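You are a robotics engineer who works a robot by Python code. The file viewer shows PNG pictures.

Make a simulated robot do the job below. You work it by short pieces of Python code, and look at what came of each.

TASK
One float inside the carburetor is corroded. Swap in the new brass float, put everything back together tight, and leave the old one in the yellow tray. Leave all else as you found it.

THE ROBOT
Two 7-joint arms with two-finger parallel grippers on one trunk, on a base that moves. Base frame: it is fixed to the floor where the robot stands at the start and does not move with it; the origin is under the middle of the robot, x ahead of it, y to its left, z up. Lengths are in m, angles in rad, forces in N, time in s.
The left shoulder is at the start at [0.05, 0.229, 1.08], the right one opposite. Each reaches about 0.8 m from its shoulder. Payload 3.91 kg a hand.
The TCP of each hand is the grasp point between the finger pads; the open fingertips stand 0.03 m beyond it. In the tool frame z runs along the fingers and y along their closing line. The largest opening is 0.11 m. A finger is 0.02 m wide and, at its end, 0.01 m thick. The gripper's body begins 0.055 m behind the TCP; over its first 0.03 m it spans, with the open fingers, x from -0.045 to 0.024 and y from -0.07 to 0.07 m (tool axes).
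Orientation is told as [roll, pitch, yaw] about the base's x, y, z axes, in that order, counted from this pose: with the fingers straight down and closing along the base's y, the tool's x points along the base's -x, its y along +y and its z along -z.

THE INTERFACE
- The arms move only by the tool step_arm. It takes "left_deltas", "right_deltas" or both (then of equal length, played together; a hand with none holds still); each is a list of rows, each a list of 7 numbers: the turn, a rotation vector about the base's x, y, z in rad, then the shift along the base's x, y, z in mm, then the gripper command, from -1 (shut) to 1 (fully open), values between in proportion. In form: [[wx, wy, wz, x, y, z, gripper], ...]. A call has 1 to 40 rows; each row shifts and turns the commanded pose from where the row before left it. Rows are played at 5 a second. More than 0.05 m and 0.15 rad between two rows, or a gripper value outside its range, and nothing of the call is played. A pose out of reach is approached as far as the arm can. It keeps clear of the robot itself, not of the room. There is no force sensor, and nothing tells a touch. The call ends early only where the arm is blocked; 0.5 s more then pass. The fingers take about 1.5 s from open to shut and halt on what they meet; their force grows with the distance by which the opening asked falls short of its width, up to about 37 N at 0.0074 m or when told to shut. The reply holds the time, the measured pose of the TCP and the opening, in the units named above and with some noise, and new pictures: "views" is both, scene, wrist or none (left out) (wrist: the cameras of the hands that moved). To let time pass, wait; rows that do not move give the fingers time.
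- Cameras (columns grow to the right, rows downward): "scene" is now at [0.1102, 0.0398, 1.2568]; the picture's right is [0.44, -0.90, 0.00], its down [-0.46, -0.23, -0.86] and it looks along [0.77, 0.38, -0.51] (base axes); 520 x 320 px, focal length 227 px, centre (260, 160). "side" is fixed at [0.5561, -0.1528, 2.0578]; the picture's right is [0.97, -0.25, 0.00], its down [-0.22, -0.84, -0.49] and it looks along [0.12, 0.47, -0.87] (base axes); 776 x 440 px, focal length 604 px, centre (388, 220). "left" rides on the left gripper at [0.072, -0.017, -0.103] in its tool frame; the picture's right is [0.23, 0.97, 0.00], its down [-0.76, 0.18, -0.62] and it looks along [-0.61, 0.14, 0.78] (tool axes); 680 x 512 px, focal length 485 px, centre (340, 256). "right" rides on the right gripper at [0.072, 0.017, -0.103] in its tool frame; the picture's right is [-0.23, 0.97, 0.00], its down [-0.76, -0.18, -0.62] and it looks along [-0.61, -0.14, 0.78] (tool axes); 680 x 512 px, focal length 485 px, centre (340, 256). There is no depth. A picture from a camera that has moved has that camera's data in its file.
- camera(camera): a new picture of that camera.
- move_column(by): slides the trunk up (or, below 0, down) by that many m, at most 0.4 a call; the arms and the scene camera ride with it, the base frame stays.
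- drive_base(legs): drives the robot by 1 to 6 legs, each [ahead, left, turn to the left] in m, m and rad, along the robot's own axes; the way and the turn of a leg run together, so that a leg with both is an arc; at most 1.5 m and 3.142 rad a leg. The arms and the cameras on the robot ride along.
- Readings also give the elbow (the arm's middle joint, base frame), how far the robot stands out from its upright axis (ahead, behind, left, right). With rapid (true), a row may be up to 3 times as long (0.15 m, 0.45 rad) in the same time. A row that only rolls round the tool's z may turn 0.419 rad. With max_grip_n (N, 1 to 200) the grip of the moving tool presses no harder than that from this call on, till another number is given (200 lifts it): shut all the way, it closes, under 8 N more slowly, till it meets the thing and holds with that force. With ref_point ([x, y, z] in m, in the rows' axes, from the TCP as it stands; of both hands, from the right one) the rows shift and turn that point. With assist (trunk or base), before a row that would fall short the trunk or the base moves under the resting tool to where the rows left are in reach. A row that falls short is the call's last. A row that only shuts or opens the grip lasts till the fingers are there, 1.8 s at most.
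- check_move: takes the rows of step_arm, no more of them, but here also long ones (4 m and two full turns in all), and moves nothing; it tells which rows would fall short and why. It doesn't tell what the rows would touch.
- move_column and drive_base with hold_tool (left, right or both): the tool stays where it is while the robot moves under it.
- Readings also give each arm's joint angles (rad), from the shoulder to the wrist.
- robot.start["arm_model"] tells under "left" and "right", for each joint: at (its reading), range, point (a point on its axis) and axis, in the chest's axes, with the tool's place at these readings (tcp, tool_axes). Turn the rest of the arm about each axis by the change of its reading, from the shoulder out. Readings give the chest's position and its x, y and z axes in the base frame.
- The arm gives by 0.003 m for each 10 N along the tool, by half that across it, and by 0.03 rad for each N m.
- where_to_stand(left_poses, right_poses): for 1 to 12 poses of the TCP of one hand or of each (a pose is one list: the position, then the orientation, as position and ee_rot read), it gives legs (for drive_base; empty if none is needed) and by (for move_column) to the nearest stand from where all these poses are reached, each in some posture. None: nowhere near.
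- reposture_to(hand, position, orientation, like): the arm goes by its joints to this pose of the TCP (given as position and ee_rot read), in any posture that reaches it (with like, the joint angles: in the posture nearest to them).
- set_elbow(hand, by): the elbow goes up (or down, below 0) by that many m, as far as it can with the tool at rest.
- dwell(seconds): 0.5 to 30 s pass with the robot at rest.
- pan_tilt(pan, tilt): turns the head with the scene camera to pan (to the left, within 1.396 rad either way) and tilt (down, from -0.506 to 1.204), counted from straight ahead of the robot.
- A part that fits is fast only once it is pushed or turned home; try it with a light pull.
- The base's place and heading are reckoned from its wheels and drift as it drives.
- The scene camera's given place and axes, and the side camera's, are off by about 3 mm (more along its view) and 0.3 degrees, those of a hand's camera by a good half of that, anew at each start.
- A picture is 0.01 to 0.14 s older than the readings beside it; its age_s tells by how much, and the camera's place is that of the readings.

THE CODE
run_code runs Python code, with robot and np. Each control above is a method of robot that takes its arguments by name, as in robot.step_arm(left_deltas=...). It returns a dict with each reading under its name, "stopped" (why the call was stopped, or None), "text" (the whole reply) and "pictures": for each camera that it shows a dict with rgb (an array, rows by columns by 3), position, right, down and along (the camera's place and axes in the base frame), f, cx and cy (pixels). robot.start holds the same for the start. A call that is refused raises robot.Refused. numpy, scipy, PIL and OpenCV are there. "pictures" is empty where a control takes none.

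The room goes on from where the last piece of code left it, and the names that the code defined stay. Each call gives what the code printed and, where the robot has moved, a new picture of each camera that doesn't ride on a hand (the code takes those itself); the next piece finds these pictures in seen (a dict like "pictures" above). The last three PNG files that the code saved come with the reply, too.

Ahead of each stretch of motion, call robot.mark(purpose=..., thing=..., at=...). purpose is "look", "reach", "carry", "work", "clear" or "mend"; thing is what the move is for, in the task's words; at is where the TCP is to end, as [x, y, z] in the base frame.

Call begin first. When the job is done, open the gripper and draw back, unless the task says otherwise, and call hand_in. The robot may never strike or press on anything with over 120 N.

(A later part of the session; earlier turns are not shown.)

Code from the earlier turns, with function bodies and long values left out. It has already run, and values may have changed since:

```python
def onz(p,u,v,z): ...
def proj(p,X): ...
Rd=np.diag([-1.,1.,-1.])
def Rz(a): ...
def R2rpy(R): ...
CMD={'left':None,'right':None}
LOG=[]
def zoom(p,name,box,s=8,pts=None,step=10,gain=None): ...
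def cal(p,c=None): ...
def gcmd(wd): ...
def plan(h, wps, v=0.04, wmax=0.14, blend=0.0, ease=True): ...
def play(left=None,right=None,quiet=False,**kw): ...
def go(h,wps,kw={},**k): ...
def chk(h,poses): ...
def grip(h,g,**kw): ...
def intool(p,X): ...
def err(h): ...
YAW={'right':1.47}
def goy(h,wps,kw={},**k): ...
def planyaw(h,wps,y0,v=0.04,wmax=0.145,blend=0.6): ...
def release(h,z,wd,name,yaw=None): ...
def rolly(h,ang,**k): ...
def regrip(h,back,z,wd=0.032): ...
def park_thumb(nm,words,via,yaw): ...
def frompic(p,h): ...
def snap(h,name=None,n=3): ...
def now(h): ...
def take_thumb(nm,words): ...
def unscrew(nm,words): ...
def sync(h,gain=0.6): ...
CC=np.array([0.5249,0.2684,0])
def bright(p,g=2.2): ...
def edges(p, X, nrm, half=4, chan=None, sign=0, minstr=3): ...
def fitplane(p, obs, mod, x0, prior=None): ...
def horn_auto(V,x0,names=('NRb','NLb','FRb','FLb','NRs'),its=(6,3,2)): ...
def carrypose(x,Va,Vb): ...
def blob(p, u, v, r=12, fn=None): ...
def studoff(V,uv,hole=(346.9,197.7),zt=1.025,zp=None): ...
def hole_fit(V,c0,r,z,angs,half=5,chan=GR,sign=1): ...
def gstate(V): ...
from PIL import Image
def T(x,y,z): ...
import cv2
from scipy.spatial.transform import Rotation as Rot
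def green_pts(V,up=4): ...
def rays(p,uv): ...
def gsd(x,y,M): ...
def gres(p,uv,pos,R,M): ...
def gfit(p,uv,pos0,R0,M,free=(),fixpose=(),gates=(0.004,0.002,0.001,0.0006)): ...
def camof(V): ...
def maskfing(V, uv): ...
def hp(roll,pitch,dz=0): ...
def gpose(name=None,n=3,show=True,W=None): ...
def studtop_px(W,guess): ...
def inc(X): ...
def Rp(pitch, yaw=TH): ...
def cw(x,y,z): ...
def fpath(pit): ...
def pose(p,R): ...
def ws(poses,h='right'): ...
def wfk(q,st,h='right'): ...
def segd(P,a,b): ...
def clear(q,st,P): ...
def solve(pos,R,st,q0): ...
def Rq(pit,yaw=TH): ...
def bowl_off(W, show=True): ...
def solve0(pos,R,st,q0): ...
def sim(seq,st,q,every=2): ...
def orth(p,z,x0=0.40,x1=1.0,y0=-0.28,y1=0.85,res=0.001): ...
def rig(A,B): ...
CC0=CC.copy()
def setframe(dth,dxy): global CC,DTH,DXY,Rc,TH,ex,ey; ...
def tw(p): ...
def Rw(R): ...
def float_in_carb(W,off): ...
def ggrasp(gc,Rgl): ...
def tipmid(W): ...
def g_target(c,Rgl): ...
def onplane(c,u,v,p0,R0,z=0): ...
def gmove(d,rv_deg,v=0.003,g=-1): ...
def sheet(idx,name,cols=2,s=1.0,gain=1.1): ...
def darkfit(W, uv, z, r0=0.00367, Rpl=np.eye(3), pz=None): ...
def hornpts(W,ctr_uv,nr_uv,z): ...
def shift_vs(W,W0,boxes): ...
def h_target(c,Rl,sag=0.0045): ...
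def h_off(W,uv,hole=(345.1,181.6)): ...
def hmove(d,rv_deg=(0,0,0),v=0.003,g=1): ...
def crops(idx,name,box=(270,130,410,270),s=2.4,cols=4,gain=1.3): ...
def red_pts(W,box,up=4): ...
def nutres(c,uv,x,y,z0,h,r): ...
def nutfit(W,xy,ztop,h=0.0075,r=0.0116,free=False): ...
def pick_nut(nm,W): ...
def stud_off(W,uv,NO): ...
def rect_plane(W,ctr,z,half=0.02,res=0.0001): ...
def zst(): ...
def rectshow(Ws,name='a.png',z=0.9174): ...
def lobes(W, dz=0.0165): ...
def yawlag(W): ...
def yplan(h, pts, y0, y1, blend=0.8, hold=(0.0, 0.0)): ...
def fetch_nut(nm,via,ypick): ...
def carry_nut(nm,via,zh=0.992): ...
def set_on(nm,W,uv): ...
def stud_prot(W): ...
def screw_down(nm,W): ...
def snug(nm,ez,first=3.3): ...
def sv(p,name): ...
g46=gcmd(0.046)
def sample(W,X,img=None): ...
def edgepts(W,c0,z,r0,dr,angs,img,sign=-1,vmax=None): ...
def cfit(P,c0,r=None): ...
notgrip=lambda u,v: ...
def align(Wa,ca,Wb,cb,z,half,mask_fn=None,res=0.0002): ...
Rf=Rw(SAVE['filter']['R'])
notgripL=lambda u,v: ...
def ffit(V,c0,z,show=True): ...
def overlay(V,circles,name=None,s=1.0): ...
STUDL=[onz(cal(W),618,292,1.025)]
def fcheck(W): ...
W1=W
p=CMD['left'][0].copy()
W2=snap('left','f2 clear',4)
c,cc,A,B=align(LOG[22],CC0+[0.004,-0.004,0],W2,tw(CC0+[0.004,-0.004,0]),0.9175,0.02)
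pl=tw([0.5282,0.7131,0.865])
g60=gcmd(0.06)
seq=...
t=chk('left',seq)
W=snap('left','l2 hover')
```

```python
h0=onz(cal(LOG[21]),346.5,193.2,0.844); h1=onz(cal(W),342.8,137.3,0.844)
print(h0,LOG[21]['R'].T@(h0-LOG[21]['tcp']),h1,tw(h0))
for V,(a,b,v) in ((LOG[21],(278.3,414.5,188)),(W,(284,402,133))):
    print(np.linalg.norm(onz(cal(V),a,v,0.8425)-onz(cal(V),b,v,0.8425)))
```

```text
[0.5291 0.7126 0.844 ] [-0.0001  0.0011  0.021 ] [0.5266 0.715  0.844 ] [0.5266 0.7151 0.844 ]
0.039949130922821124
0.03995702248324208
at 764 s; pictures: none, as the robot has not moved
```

```python
go('left',[([0.5245,0.717,0.8625],Rf,gcmd(0.052),0.014)])
W=snap('left','l2 at'); print(W['tcp'],R2rpy(W['R'])); sheet([21,W],'a.png',2,1.0)
def holefit(V,z,guess=None):
    # centre of the chamfer's upper edge of the lid's hole by matching the reference picture
    c0=V['tcp'][:2] if guess is None else guess
    c,cc,A,B=align(LOG[21],h0,V,np.r_[c0,0],0,0.01) if False else (None,None,None,None)
    A=rect_plane(LOG[21],h0,0.844,0.008,0.0001); B=rect_plane(V,c0,z,0.014,0.0001)
    a=cv2.cvtColor(A,cv2.COLOR_RGB2GRAY); b=cv2.cvtColor(B,cv2.COLOR_RGB2GRAY)
    r=cv2.matchTemplate(b,a,cv2.TM_CCOEFF_NORMED); k=np.unravel_index(np.argmax(r),r.shape)
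    return np.array(c0)+(np.array([k[1],k[0]])-(np.array(r.shape[::-1])-1)/2)*0.0001, r.max()
hc,q_=holefit(W,0.844); print(hc,q_,'hole-tcp',hc-W['tcp'][:2])
```

```text
left t 765.5 pos [0.5269 0.716  0.8658] err mm [ 2.4 -1.   3.3] rpy [-0.002, -0.002, -2.075] rot err [-0.001  0.003  0.002] w 0.0528 q [1.25, 1.21, -1.65, 1.76, -1.76, 1.22, 1.51]
[0.528  0.7163 0.8653] [-0.0004 -0.0038 -2.0752]
[0.5268 0.7162] 0.98965895 hole-tcp [-0.0012 -0.0001]
at 766 s; pictures: scene, side, a.png
```

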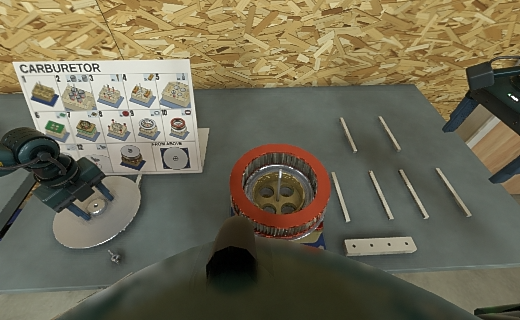

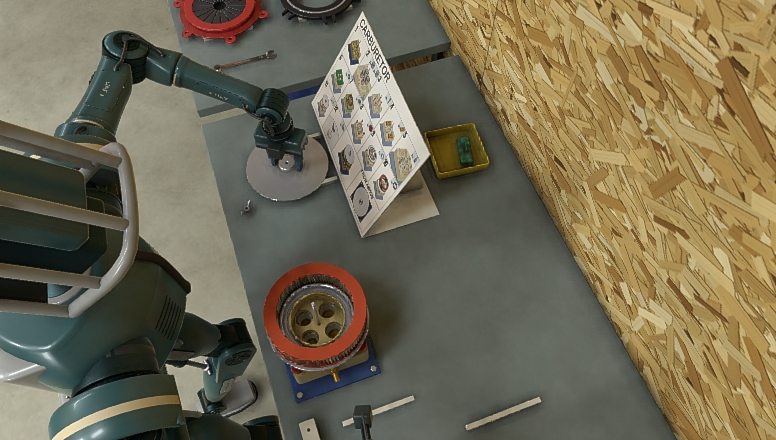

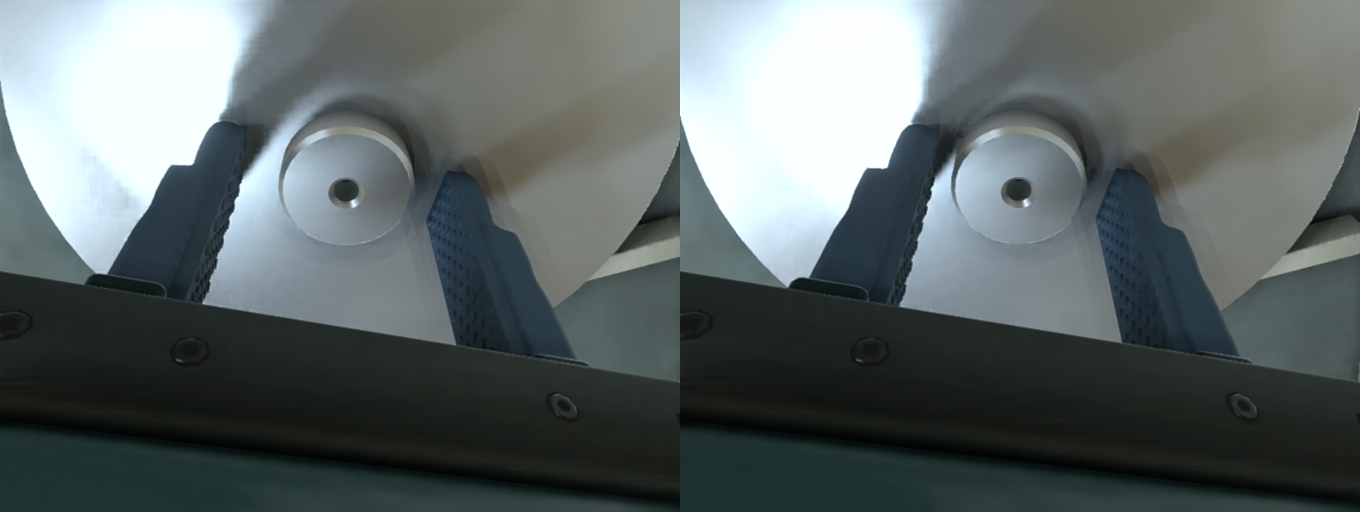

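```python
grip('left',-1)
L0=snap('left','l2 grip',4); print(L0['tcp'],R2rpy(L0['R']),L0['w'])
hc,q_=holefit(L0,L0['tcp'][2]-0.021); print(hc,q_,'tool',L0['R'].T@np.r_[hc-L0['tcp'][:2],0])
crops_=[LOG[17],LOG[18]]
zoom(LOG[17],'a.png',(310,170,380,240),10); zoom(LOG[18],'b.png',(310,170,380,240),10)
for i in (17,18,19,20):
    V=LOG[i]; hc,q_=holefit(V,1.008 if i<19 else V['tcp'][2]-0.021); print(i,tw(hc),q_,'tool',V['R'].T@np.r_[hc-V['tcp'][:2],0])
```

```text
left t 766.6 pos [0.5265 0.716  0.8657] err mm [ 2.  -1.   3.2] rpy [-0.002, -0.001, -2.075] rot err [0.    0.002 0.002] w 0.0388 q [1.25, 1.21, -1.65, 1.77, -1.76, 1.22, 1.52]
[0.5268 0.7151 0.8654] [-0.     -0.002  -2.0743] 0.0388
[0.5268 0.7145] 0.9897978 tool [-0.0005  0.0003  0.    ]
17 [0.5246 0.2695] 0.58741325 tool [-0.0021  0.0001 -0.    ]
18 [0.5312 0.2708] 0.5871048 tool [0.0031 0.0029 0.    ]
19 [0.5279 0.2677] 0.79302615 tool [-0.001   0.0005 -0.    ]
20 [0.5275 0.7151] 0.99049217 tool [-0.0006  0.0003 -0.    ]
at 767 s; pictures: scene, side, a.png, b.png
```

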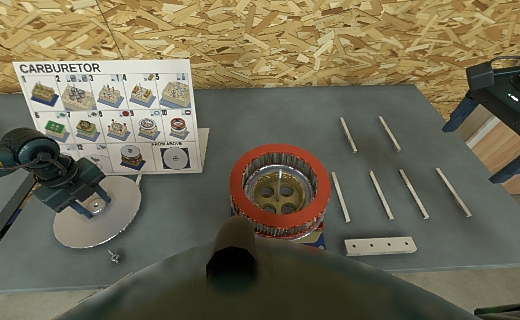

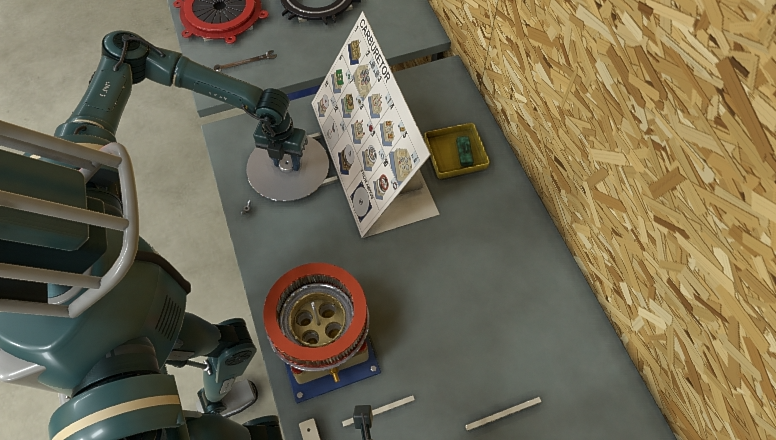

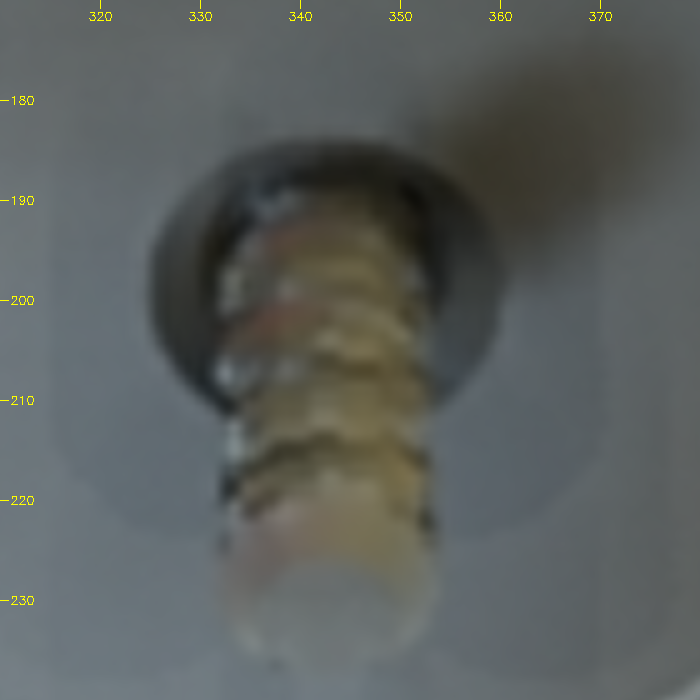

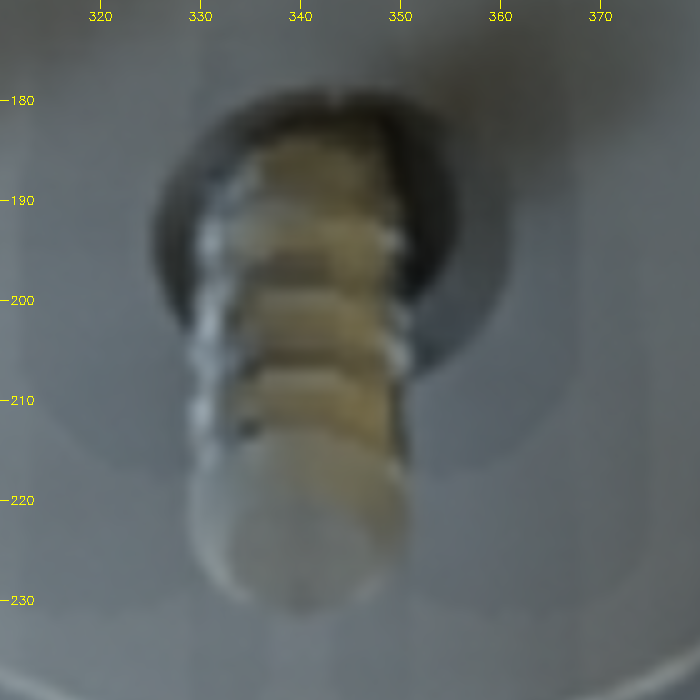

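```python
s17=tw(onz(cal(LOG[17]),343,231.5,1.025)); s18=tw(onz(cal(LOG[18]),340,225.5,1.025)); print(s17,s18,STUDL)
ST=np.mean([s17[:2],s18[:2],CC[:2],np.mean(STUDL,0)[:2]],0); print(ST)
off=(Rf@[-0.0005,0.0003,0])[:2]; tgt=ST-off; print(tgt)
p=CMD['left'][0].copy()
cx,cy=tgt[0]-0.0022,tgt[1]+0.002
seq=plan('left',[(p+[-0.002,0,0.05],Rf,-1,0.02),([0.515,0.62,1.01],Rf,-1,0.04),([0.52,0.50,1.10],Rf,-1,0.04),([cx,cy,1.10],Rf,-1,0.035),([cx,cy,1.068],Rf,-1,0.012)],blend=0.8)
t=chk('left',seq); print(len(seq),t); assert t.startswith('every')
for s in seq:
    d=np.hypot(*(s[0][:2]-CC[:2]))
    if d<0.26: print(np.round(s[0],3),round(d,3),round(s[0][2]-0.045,3))
robot.mark(purpose='carry',thing='air cleaner lid',at=[float(tgt[0]),float(tgt[1]),1.029])
play(left=seq)
def pavg(h,n=8):
    P=[];Q=[]
    for i in range(n):
        c=robot.camera(camera=h)['pictures'][h]; a,b=frompic(c,h); P.append(a);Q.append(b)
    return np.mean(P,0),Rot.from_matrix(np.array(Q)).mean().as_matrix(),np.std(P,0)
W=snap('left','l2 over',4); print(W['tcp'],R2rpy(W['R']),W['w']); a,b,c=pavg('left'); print(a,R2rpy(b),c)
hc,q_=holefit(W,W['tcp'][2]-0.021); print(hc,q_,'tool',W['R'].T@np.r_[hc-W['tcp'][:2],0])
sheet([19,W],'a.png',2,1.0)
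```

```text
[0.5248 0.2691 1.025 ] [0.5266 0.2705 1.025 ] [array([0.5238, 0.2721, 1.025 ]), array([0.5242, 0.2726, 1.025 ]), array([0.5252, 0.2712, 1.025 ])]
[0.5252 0.2706]
[0.5252 0.2712]
21 every row is in reach
[0.519 0.524 1.082] 0.253 1.037
[0.52  0.492 1.097] 0.221 1.052
[0.521 0.459 1.1  ] 0.188 1.055
[0.521 0.425 1.1  ] 0.154 1.055
[0.521 0.391 1.1  ] 0.12 1.055
[0.522 0.357 1.1  ] 0.086 1.055
[0.522 0.323 1.1  ] 0.052 1.055
[0.523 0.291 1.099] 0.02 1.054
[0.523 0.275 1.093] 0.004 1.048
[0.523 0.273 1.082] 0.003 1.037
[0.523 0.273 1.072] 0.003 1.027
[0.523 0.273 1.068] 0.003 1.023
left t 771.3 pos [0.5254 0.2719 1.0694] err mm [ 2.4 -1.3  1.4] rpy [-0.001, -0.001, -2.075] rot err [-0.     0.001  0.002] w 0.0388 q [1.71, 0.08, -1.52, 1.74, -1.43, 1.6, 2.59]
[0.5257 0.273  1.0715] [-0.0019 -0.0014 -2.0752] 0.0388
[0.5257 0.273  1.0715] [-0.0019 -0.0014 -2.0752] [0. 0. 0.]
[0.5258 0.272 ] 0.7990609 tool [-0.0008  0.0006  0.    ]
at 771 s; pictures: scene, side, a.png
```

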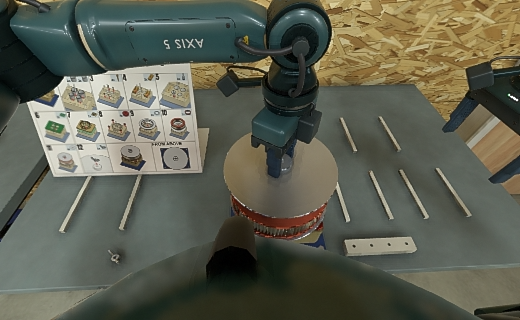

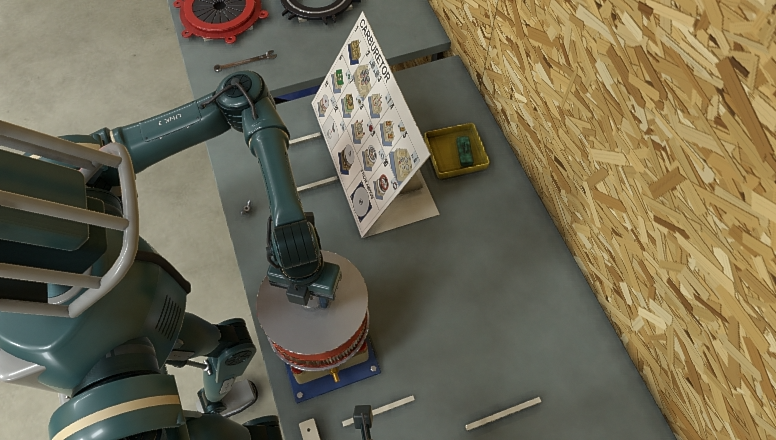

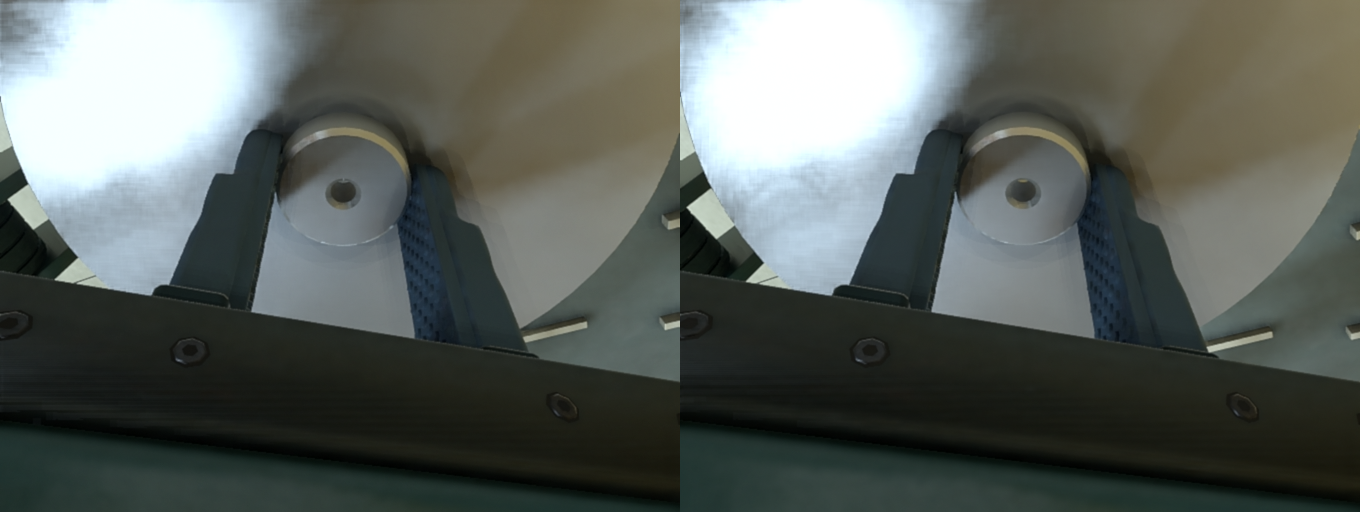

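```python
p=CMD['left'][0].copy()
go('left',[([p[0]-0.0002,p[1]-0.0007,1.053],Rf,-1,0.004)])
W=snap('left','l2 in',4); print(W['tcp'],R2rpy(W['R']),W['w'])
zoom(W,'a.png',(270,110,420,260),5)
```

```text
left t 772.6 pos [0.5261 0.2703 1.0548] err mm [ 3.3 -2.2  1.8] rpy [-0.001, -0.002, -2.075] rot err [-0.001  0.002  0.002] w 0.0388 q [1.68, 0.08, -1.55, 1.74, -1.45, 1.58, 2.59]
[0.5256 0.2713 1.0559] [ 0.0014 -0.0031 -2.074 ] 0.0388
at 773 s; pictures: scene, side, a.png
```

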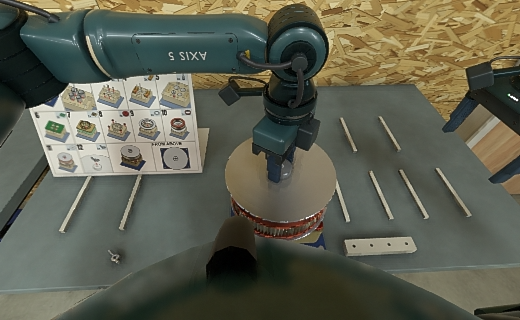

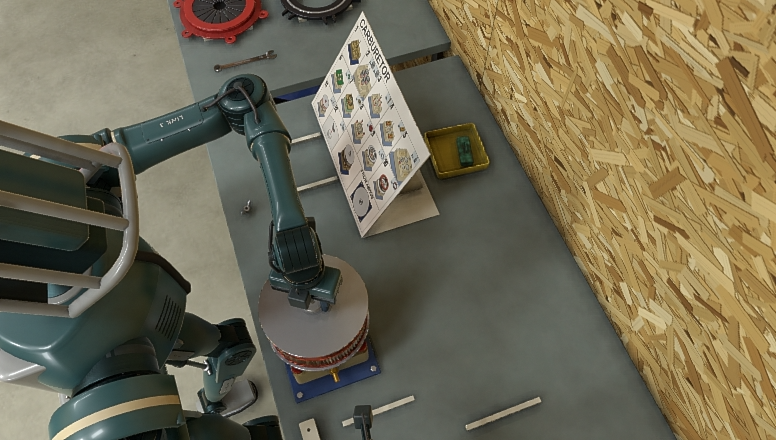

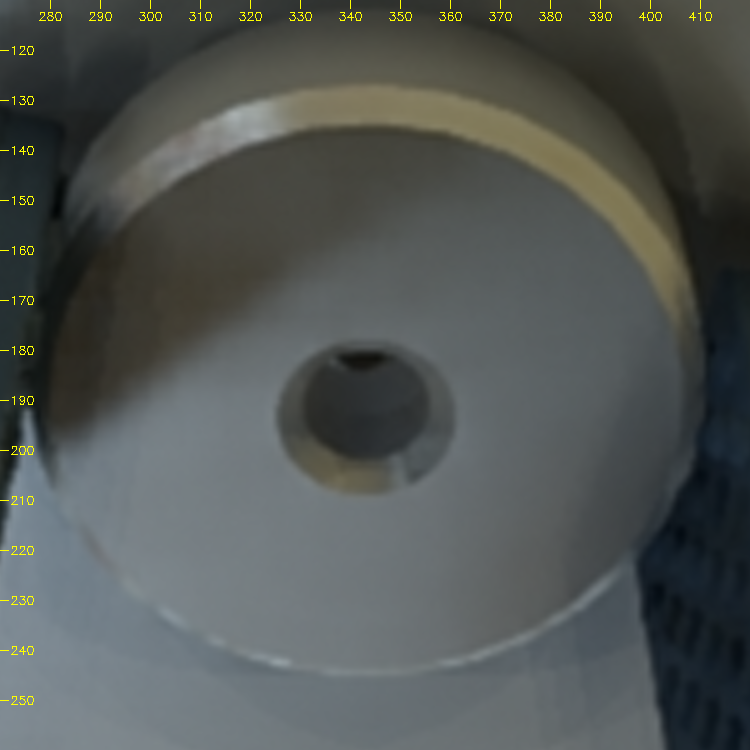

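```python
p=CMD['left'][0].copy()
go('left',[([p[0]-0.0003,p[1],1.036],Rf,-1,0.005)])
W=snap('left','l2 through',4); print(W['tcp'],R2rpy(W['R']),W['w'])
zoom(W,'a.png',(270,110,420,260),5)
```

```text
left t 773.9 pos [0.5252 0.2711 1.0392] err mm [ 2.7 -1.4  3.2] rpy [-0.002, -0.001, -2.075] rot err [0.    0.002 0.002] w 0.0388 q [1.66, 0.08, -1.57, 1.75, -1.48, 1.56, 2.6]
[0.5261 0.2724 1.0398] [ 0.0002 -0.0023 -2.0751] 0.0388
at 774 s; pictures: scene, side, a.png
```

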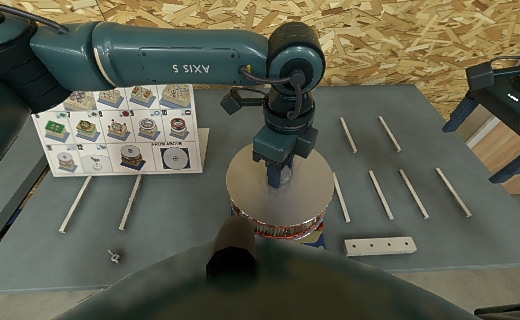

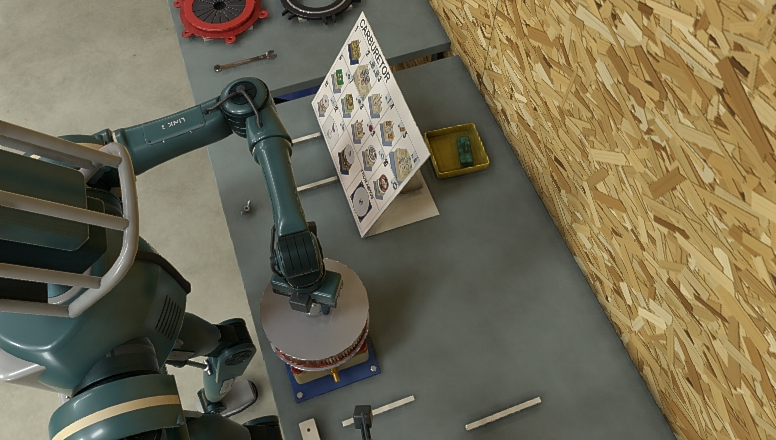

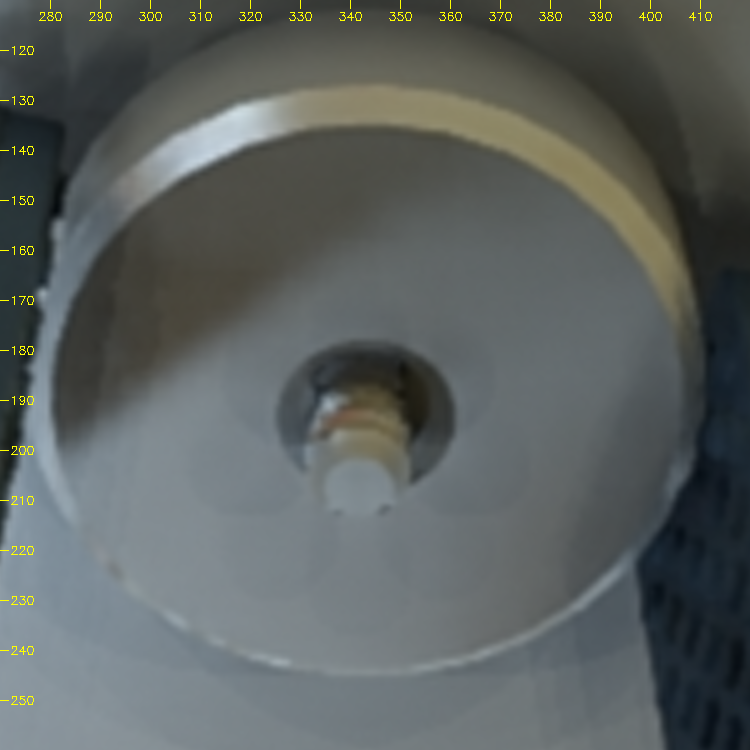

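```python
STUD2=[onz(cal(W),342,207.3,1.025)]
p=CMD['left'][0].copy()
go('left',[([p[0]-0.0007,p[1]-0.0003,1.0245],Rf,-1,0.004)])
W=snap('left','l2 seat',4); print(W['tcp'],R2rpy(W['R']),W['w'])
zoom(W,'a.png',(310,170,380,240),10); sheet([18,W],'b.png',2,1.0)
```

```text
left t 775.1 pos [0.5258 0.2719 1.0294] err mm [ 4.  -0.3  4.9] rpy [0.001, -0.001, -2.076] rot err [-0.001 -0.     0.001] w 0.0388 q [1.64, 0.08, -1.59, 1.75, -1.5, 1.54, 2.6]
[0.5258 0.2723 1.029 ] [ 0.0013  0.001  -2.0739] 0.0388
at 775 s; pictures: scene, side, a.png, b.png
```

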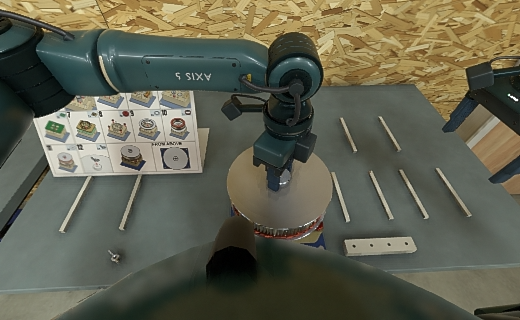

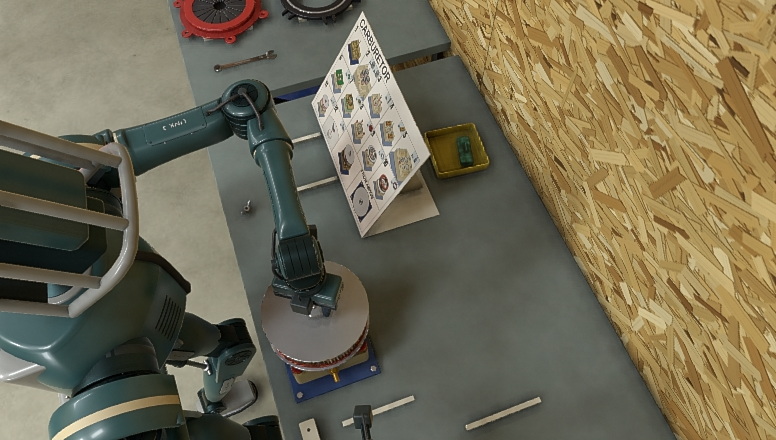

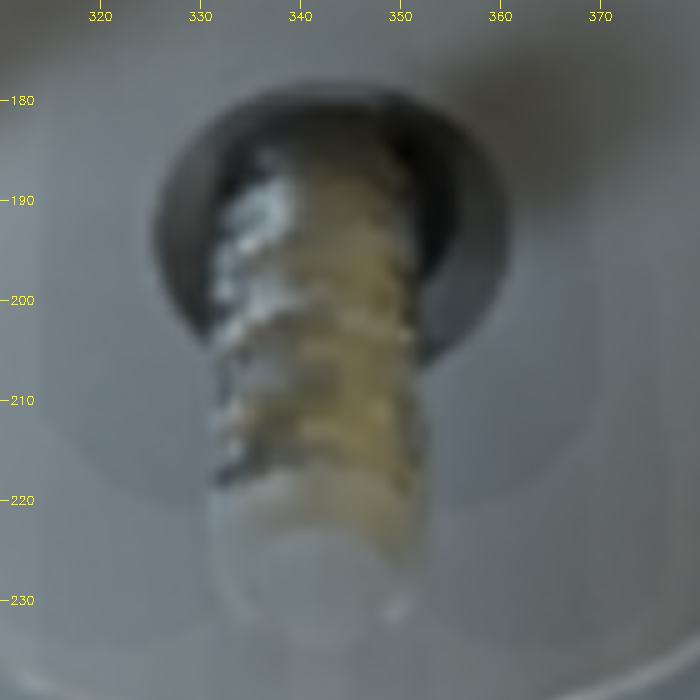

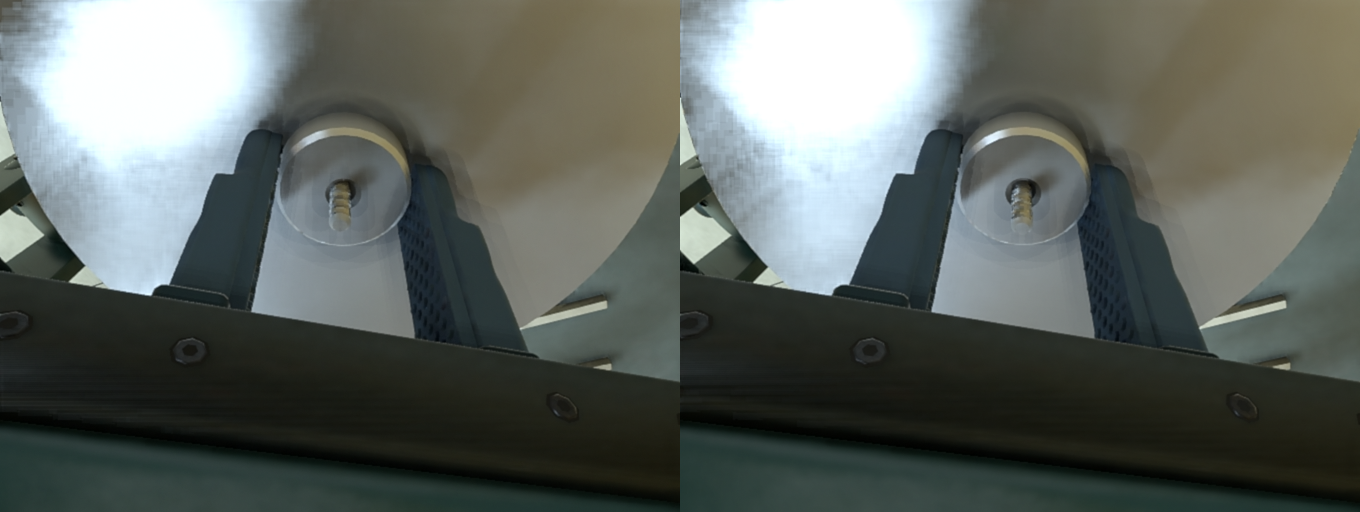

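```python
STUD2.append(onz(cal(W),342,229,1.025)); print(STUD2)
def cropsheet(Ls,name,box=(240,90,450,300),s=2,cols=4):
    ims=[]
    for V in Ls:
        V=LOG[V] if isinstance(V,int) else V
        a=np.clip(V['rgb'][box[1]:box[3],box[0]:box[2]],0,255).astype(np.uint8); a=cv2.resize(a,None,fx=s,fy=s,interpolation=cv2.INTER_CUBIC)
        cv2.putText(a,str(V['name']),(5,18),0,0.6,(255,255,0),1); ims.append(a)
    while len(ims)%cols: ims.append(np.zeros_like(ims[0]))
    Image.fromarray(np.vstack([np.hstack(ims[i:i+cols]) for i in range(0,len(ims),cols)])).save(name)
cropsheet([0,1,2,3,4,5,6,7],'a.png'); cropsheet([8,9,10,11,12,13,15,16],'b.png')
for i in range(0,17): print(i,LOG[i]['name'],LOG[i]['tcp'],R2rpy(LOG[i]['R']),LOG[i]['w'],LOG[i].get('q',[0]*7)[-1])
```

```text
[array([0.5255, 0.2712, 1.025 ]), array([0.5253, 0.2713, 1.025 ])]
0 nut hover [0.5302 0.2696 1.1296] [0.0019 0.004  0.0703] 0.11 -1.532
1 nut near [0.5285 0.269  1.0695] [-0.002  -0.0044 -1.3464] 0.0524 -2.918
2 nut gripped [0.5249 0.2683 1.0408] [-0.0028  0.0018 -1.3703] 0.0134 -2.932
3 nut half turn [0.5263 0.2682 1.0417] [0.0055 0.0013 1.7732] 0.0133 0.206
4 nut turn 2 [0.525  0.2691 1.0418] [-0.002  -0.002  -1.8053] 0.0128 2.901
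5 regrip open [0.5255 0.2687 1.0405] [-0.0027  0.0015 -1.3662] 0.05 -2.93
6 nut turn 3 [0.526  0.269  1.0421] [0.0017 0.0009 1.7741] 0.0136 0.211
7 nut turn 4 [0.5247 0.2682 1.0419] [ 0.0017 -0.0011 -1.8064] 0.0136 2.909
8 nut turn 5 [0.5242 0.2689 1.043 ] [-0.0035 -0.0059 -2.3419] 0.0133 2.374
9 nut turn 6 [0.5258 0.269  1.0435] [0.0006 0.0011 1.7804] 0.0136 0.22
10 nut turn 7 [0.5267 0.2693 1.0439] [-0.0026 -0.0056 -1.8043] 0.0137 2.911
11 nut turn 8 [0.5259 0.2683 1.0493] [-0.0033 -0.0003 -1.7966] 0.0137 2.916
12 nut lifted [0.5274 0.2694 1.0756] [-0.0032 -0.0015 -1.7999] 0.0137 2.906
13 nut down [0.4178 0.621  0.8525] [-0.0018 -0.0002 -1.8006] 0.0137 2.26
14 nut down2 [0.4167 0.6216 0.85  ] [-0.001  -0.0001 -1.8018] 0.0137 2.262
15 nut down3 [0.4167 0.6216 0.8499] [ 0.0008  0.0011 -1.802 ] 0.0137 2.262
16 nut released [0.4168 0.6215 0.8499] [ 0.0008  0.001  -1.8022] 0.0451 2.264
at 775 s; pictures: a.png, b.png
```

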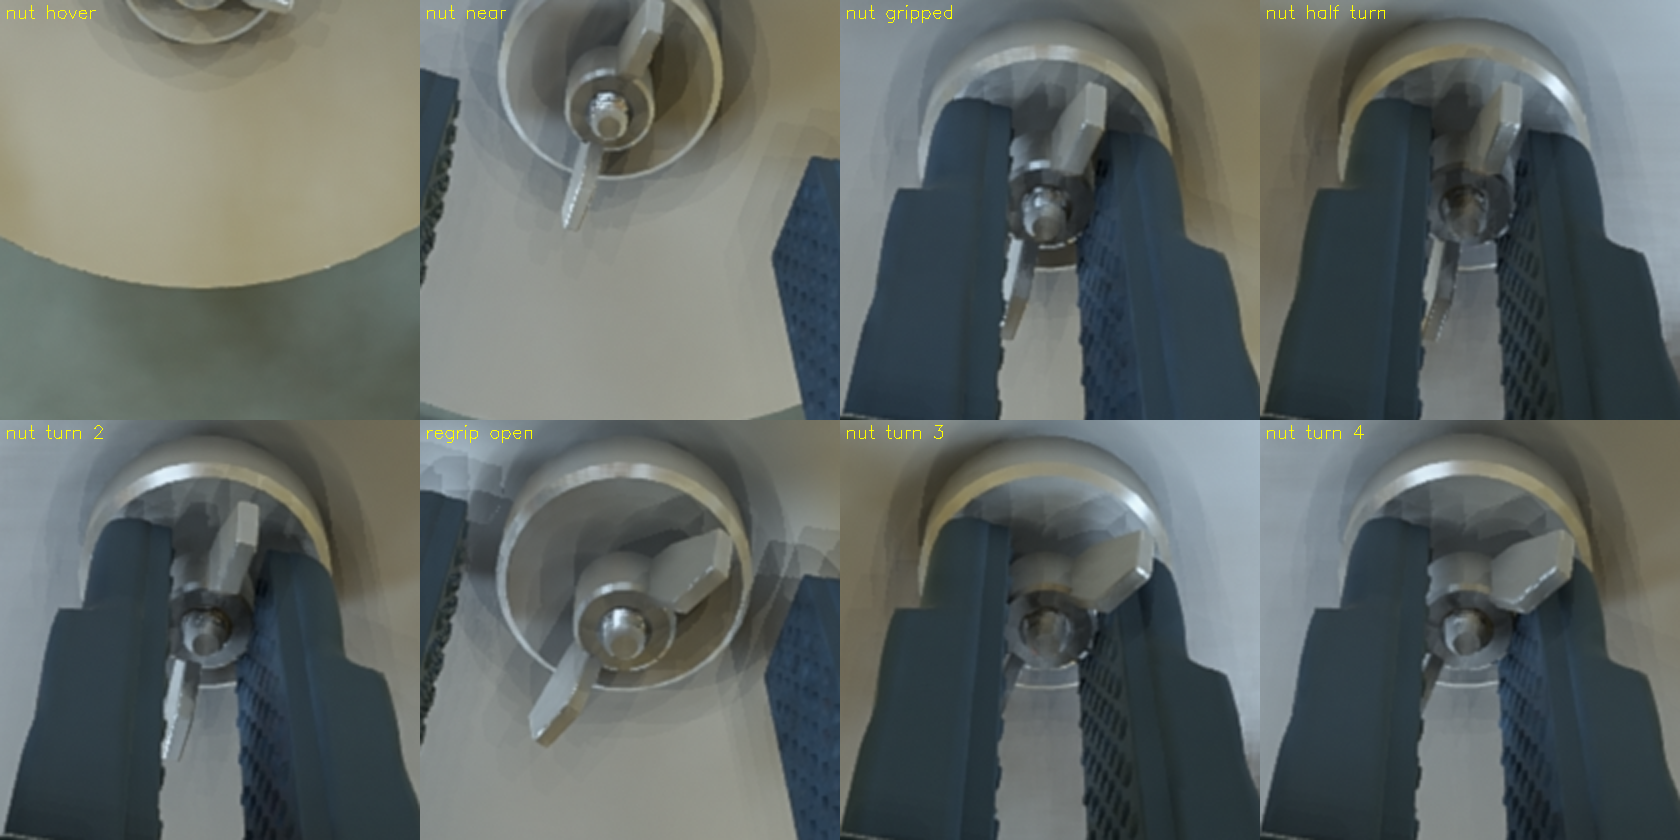

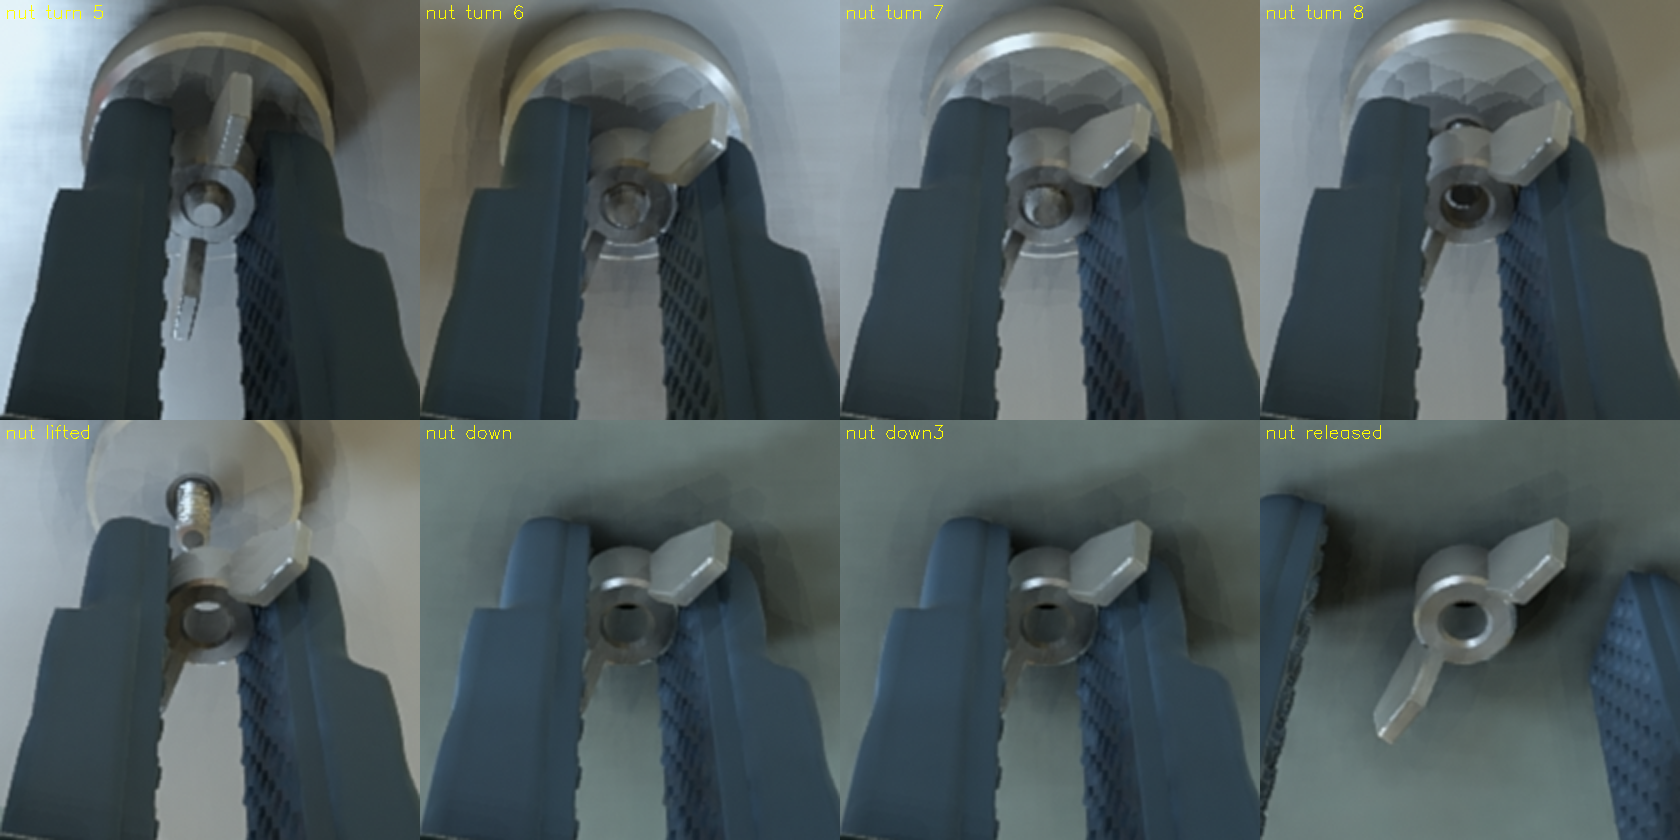

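```python
p=CMD['left'][0].copy()
robot.mark(purpose='clear',thing='air cleaner lid',at=[float(p[0]),float(p[1]),1.07])
play(left=[[p+[0.0015,0,0.002],Rf,gcmd(0.052)]],quiet=True)
V=snap('left','l2 released',3); cropsheet([17,V],'b.png',box=(260,100,430,270),s=4,cols=2)
pw=tw([0.4168,0.6215,0.8515]); yw=4.37; Rwn=Rz(yw)@Rd; print(pw)
seq=plan('left',[(p+[0.002,0,0.05],Rf,gcmd(0.052),0.022),([0.485,0.42,1.07],Rz(4.26)@Rd,gcmd(0.05),0.04),([pw[0]+0.006,pw[1]-0.025,0.95],Rwn,gcmd(0.045),0.045),([pw[0]-0.002,pw[1]+0.001,0.875],Rwn,gcmd(0.04),0.025)],blend=0.8)
t=chk('left',seq); print(len(seq),t); assert t.startswith('every')
robot.mark(purpose='reach',thing='wing nut',at=list(map(float,pw)))
play(left=seq); YAW['left']=yw
W=snap('left','w2 hover',4); print(W['tcp'],R2rpy(W['R'])); zoom(W,'a.png',(280,70,410,220),6); zoom(LOG[16],'c.png',(280,120,410,270),6)
```

```text
[0.4148 0.6233 0.8515]
16 every row is in reach
left t 779.4 pos [0.4146 0.6237 0.8777] err mm [ 1.8 -0.6  2.7] rpy [-0.003, 0.002, -1.917] rot err [ 0.003  0.002 -0.004] w 0.0407 q [1.24, 1.36, -1.77, 2.31, -2.0, 1.24, 2.11]
[0.4141 0.6233 0.8773] [-0.0025  0.0029 -1.9164]
at 779 s; pictures: scene, side, b.png, a.png, c.png
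```

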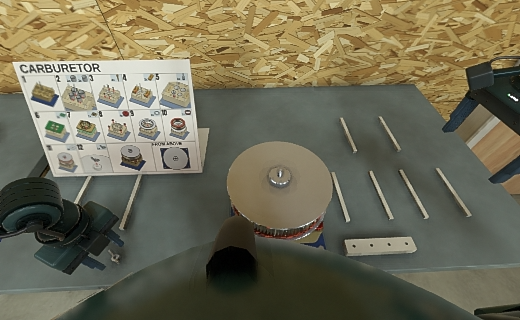

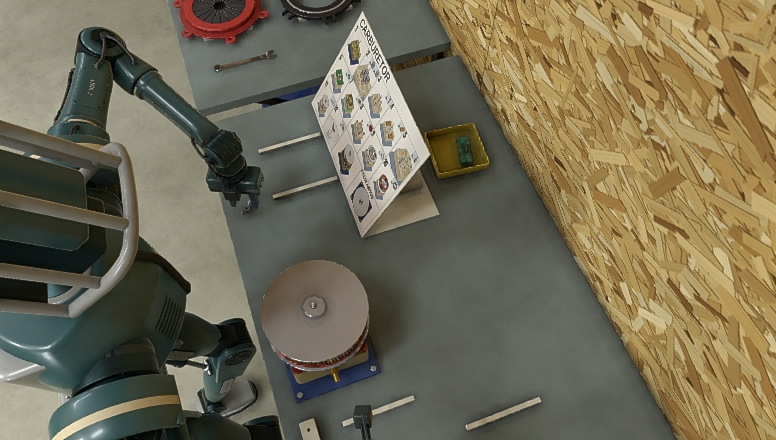

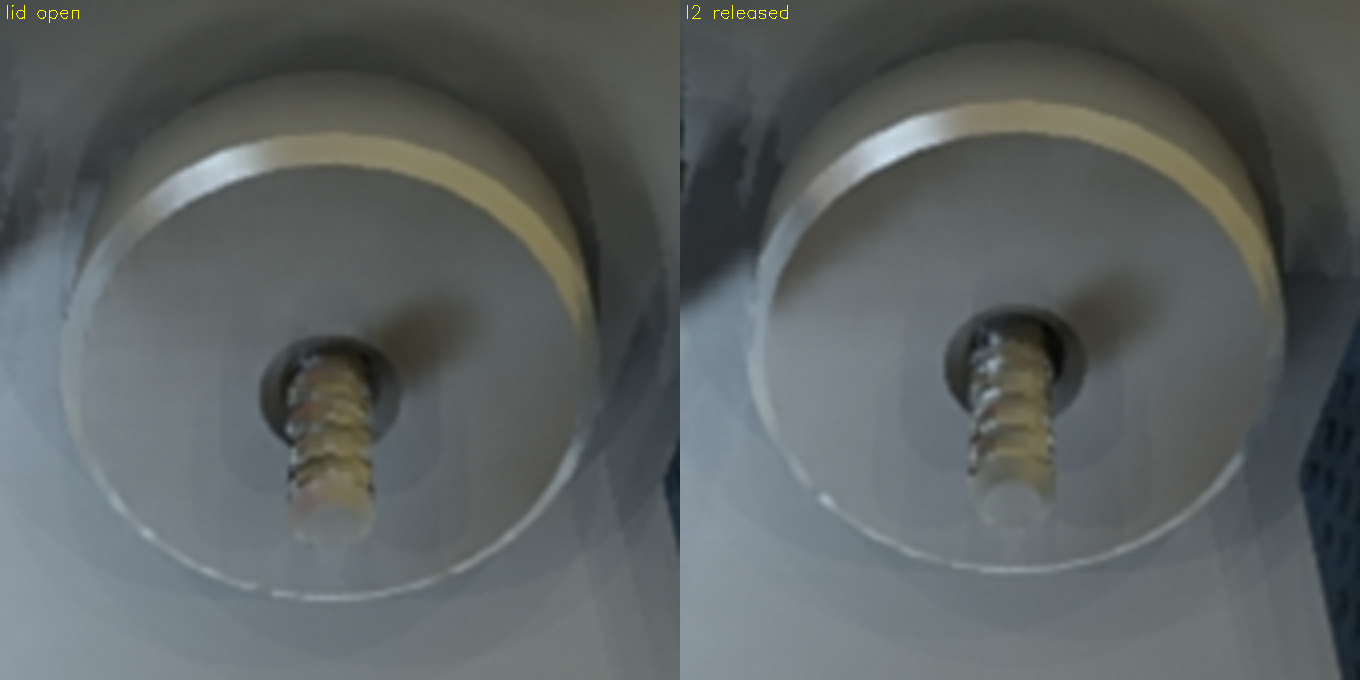

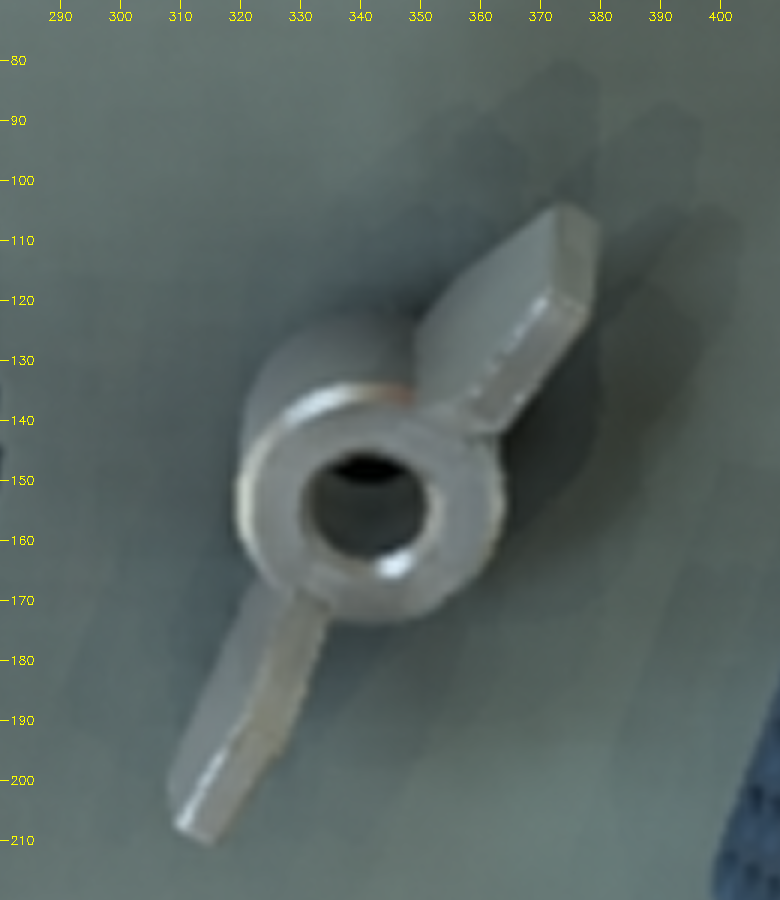

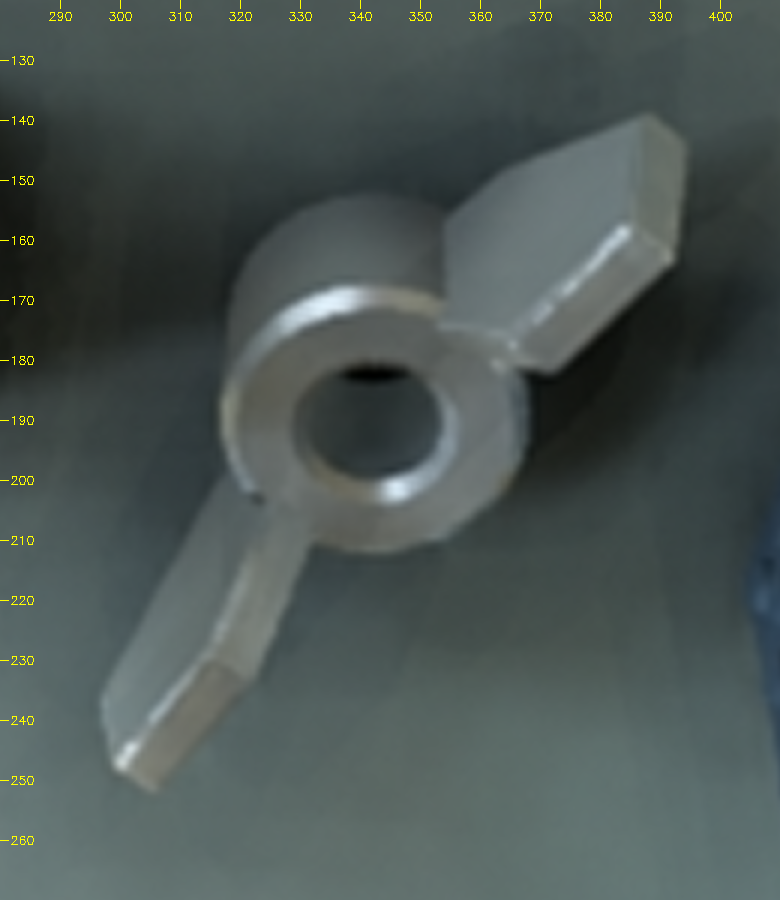

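```python
for z in (0.8295,0.8305,0.8315):
    a=onz(cal(LOG[16]),342.5,191.5,z); b=onz(cal(W),341.7,155.3,z)
    print(z,tw(a),b,LOG[16]['R'].T@(a-LOG[16]['tcp']),W['R'].T@(b-W['tcp']), np.linalg.norm(onz(cal(LOG[16]),316.7,190,z-0.0007)-onz(cal(LOG[16]),368.2,190,z-0.0007)))
V=LOG[-2]; print(V['name']); zoom(V,'a.png',(310,170,380,240),10)
```

```text
0.8295 [0.4147 0.6239 0.8295] [0.4135 0.6217 0.8295] [ 0.0005 -0.0002  0.0204] [-0.0018  0.0001  0.0478] 0.014985921726899947
0.8305 [0.4147 0.6245 0.8305] [0.4136 0.6222 0.8305] [ 0.0011 -0.0004  0.0194] [-0.0013 -0.      0.0468] 0.014863483306729057
0.8315 [0.4146 0.6251 0.8315] [0.4136 0.6227 0.8315] [ 0.0017 -0.0005  0.0184] [-0.0008 -0.0001  0.0458] 0.014741044886558113
l2 released
at 779 s; pictures: a.png
```

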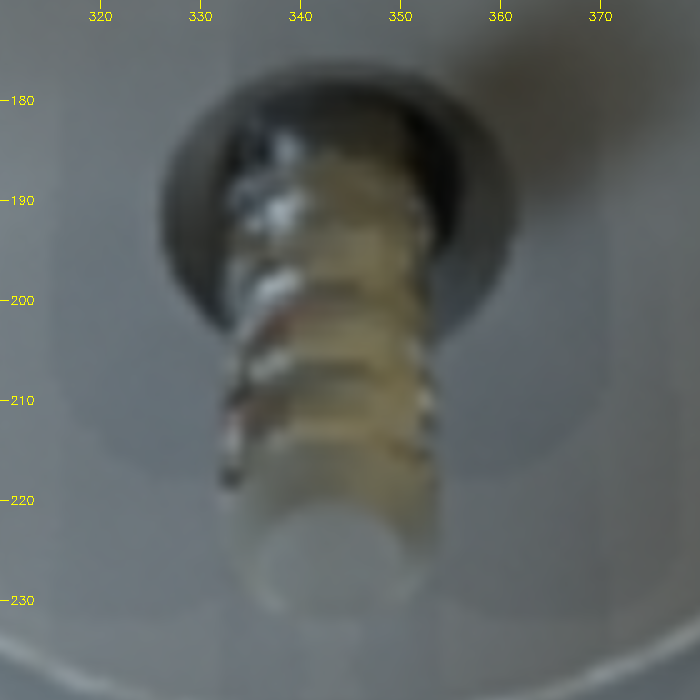

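```python
STUD2.append(onz(cal(V),343,226.3,1.025))
p=CMD['left'][0].copy()
go('left',[([p[0]-0.0007,p[1]-0.0014,0.849],Rwn,gcmd(0.034),0.012)])
W=snap('left','w2 at',4); print(W['tcp'],R2rpy(W['R'])); zoom(W,'a.png',(280,120,410,270),6)
for d in (0.020,0.021,0.022): print(d,np.round(proj(cal(W),W['tcp']+W['R']@[0,0,d]),1))
```

```text
left t 780.7 pos [0.4149 0.6222 0.8518] err mm [ 2.8 -0.7  2.8] rpy [-0.003, 0.004, -1.917] rot err [ 0.005  0.001 -0.004] w 0.0343 q [1.26, 1.31, -1.88, 2.26, -2.05, 1.18, 2.14]
[0.4152 0.6226 0.8513] [-0.0022  0.0037 -1.9165]
0.02 [342.9 194. ]
0.021 [342.9 192.2]
0.022 [342.9 190.4]
at 781 s; pictures: scene, side, a.png
```

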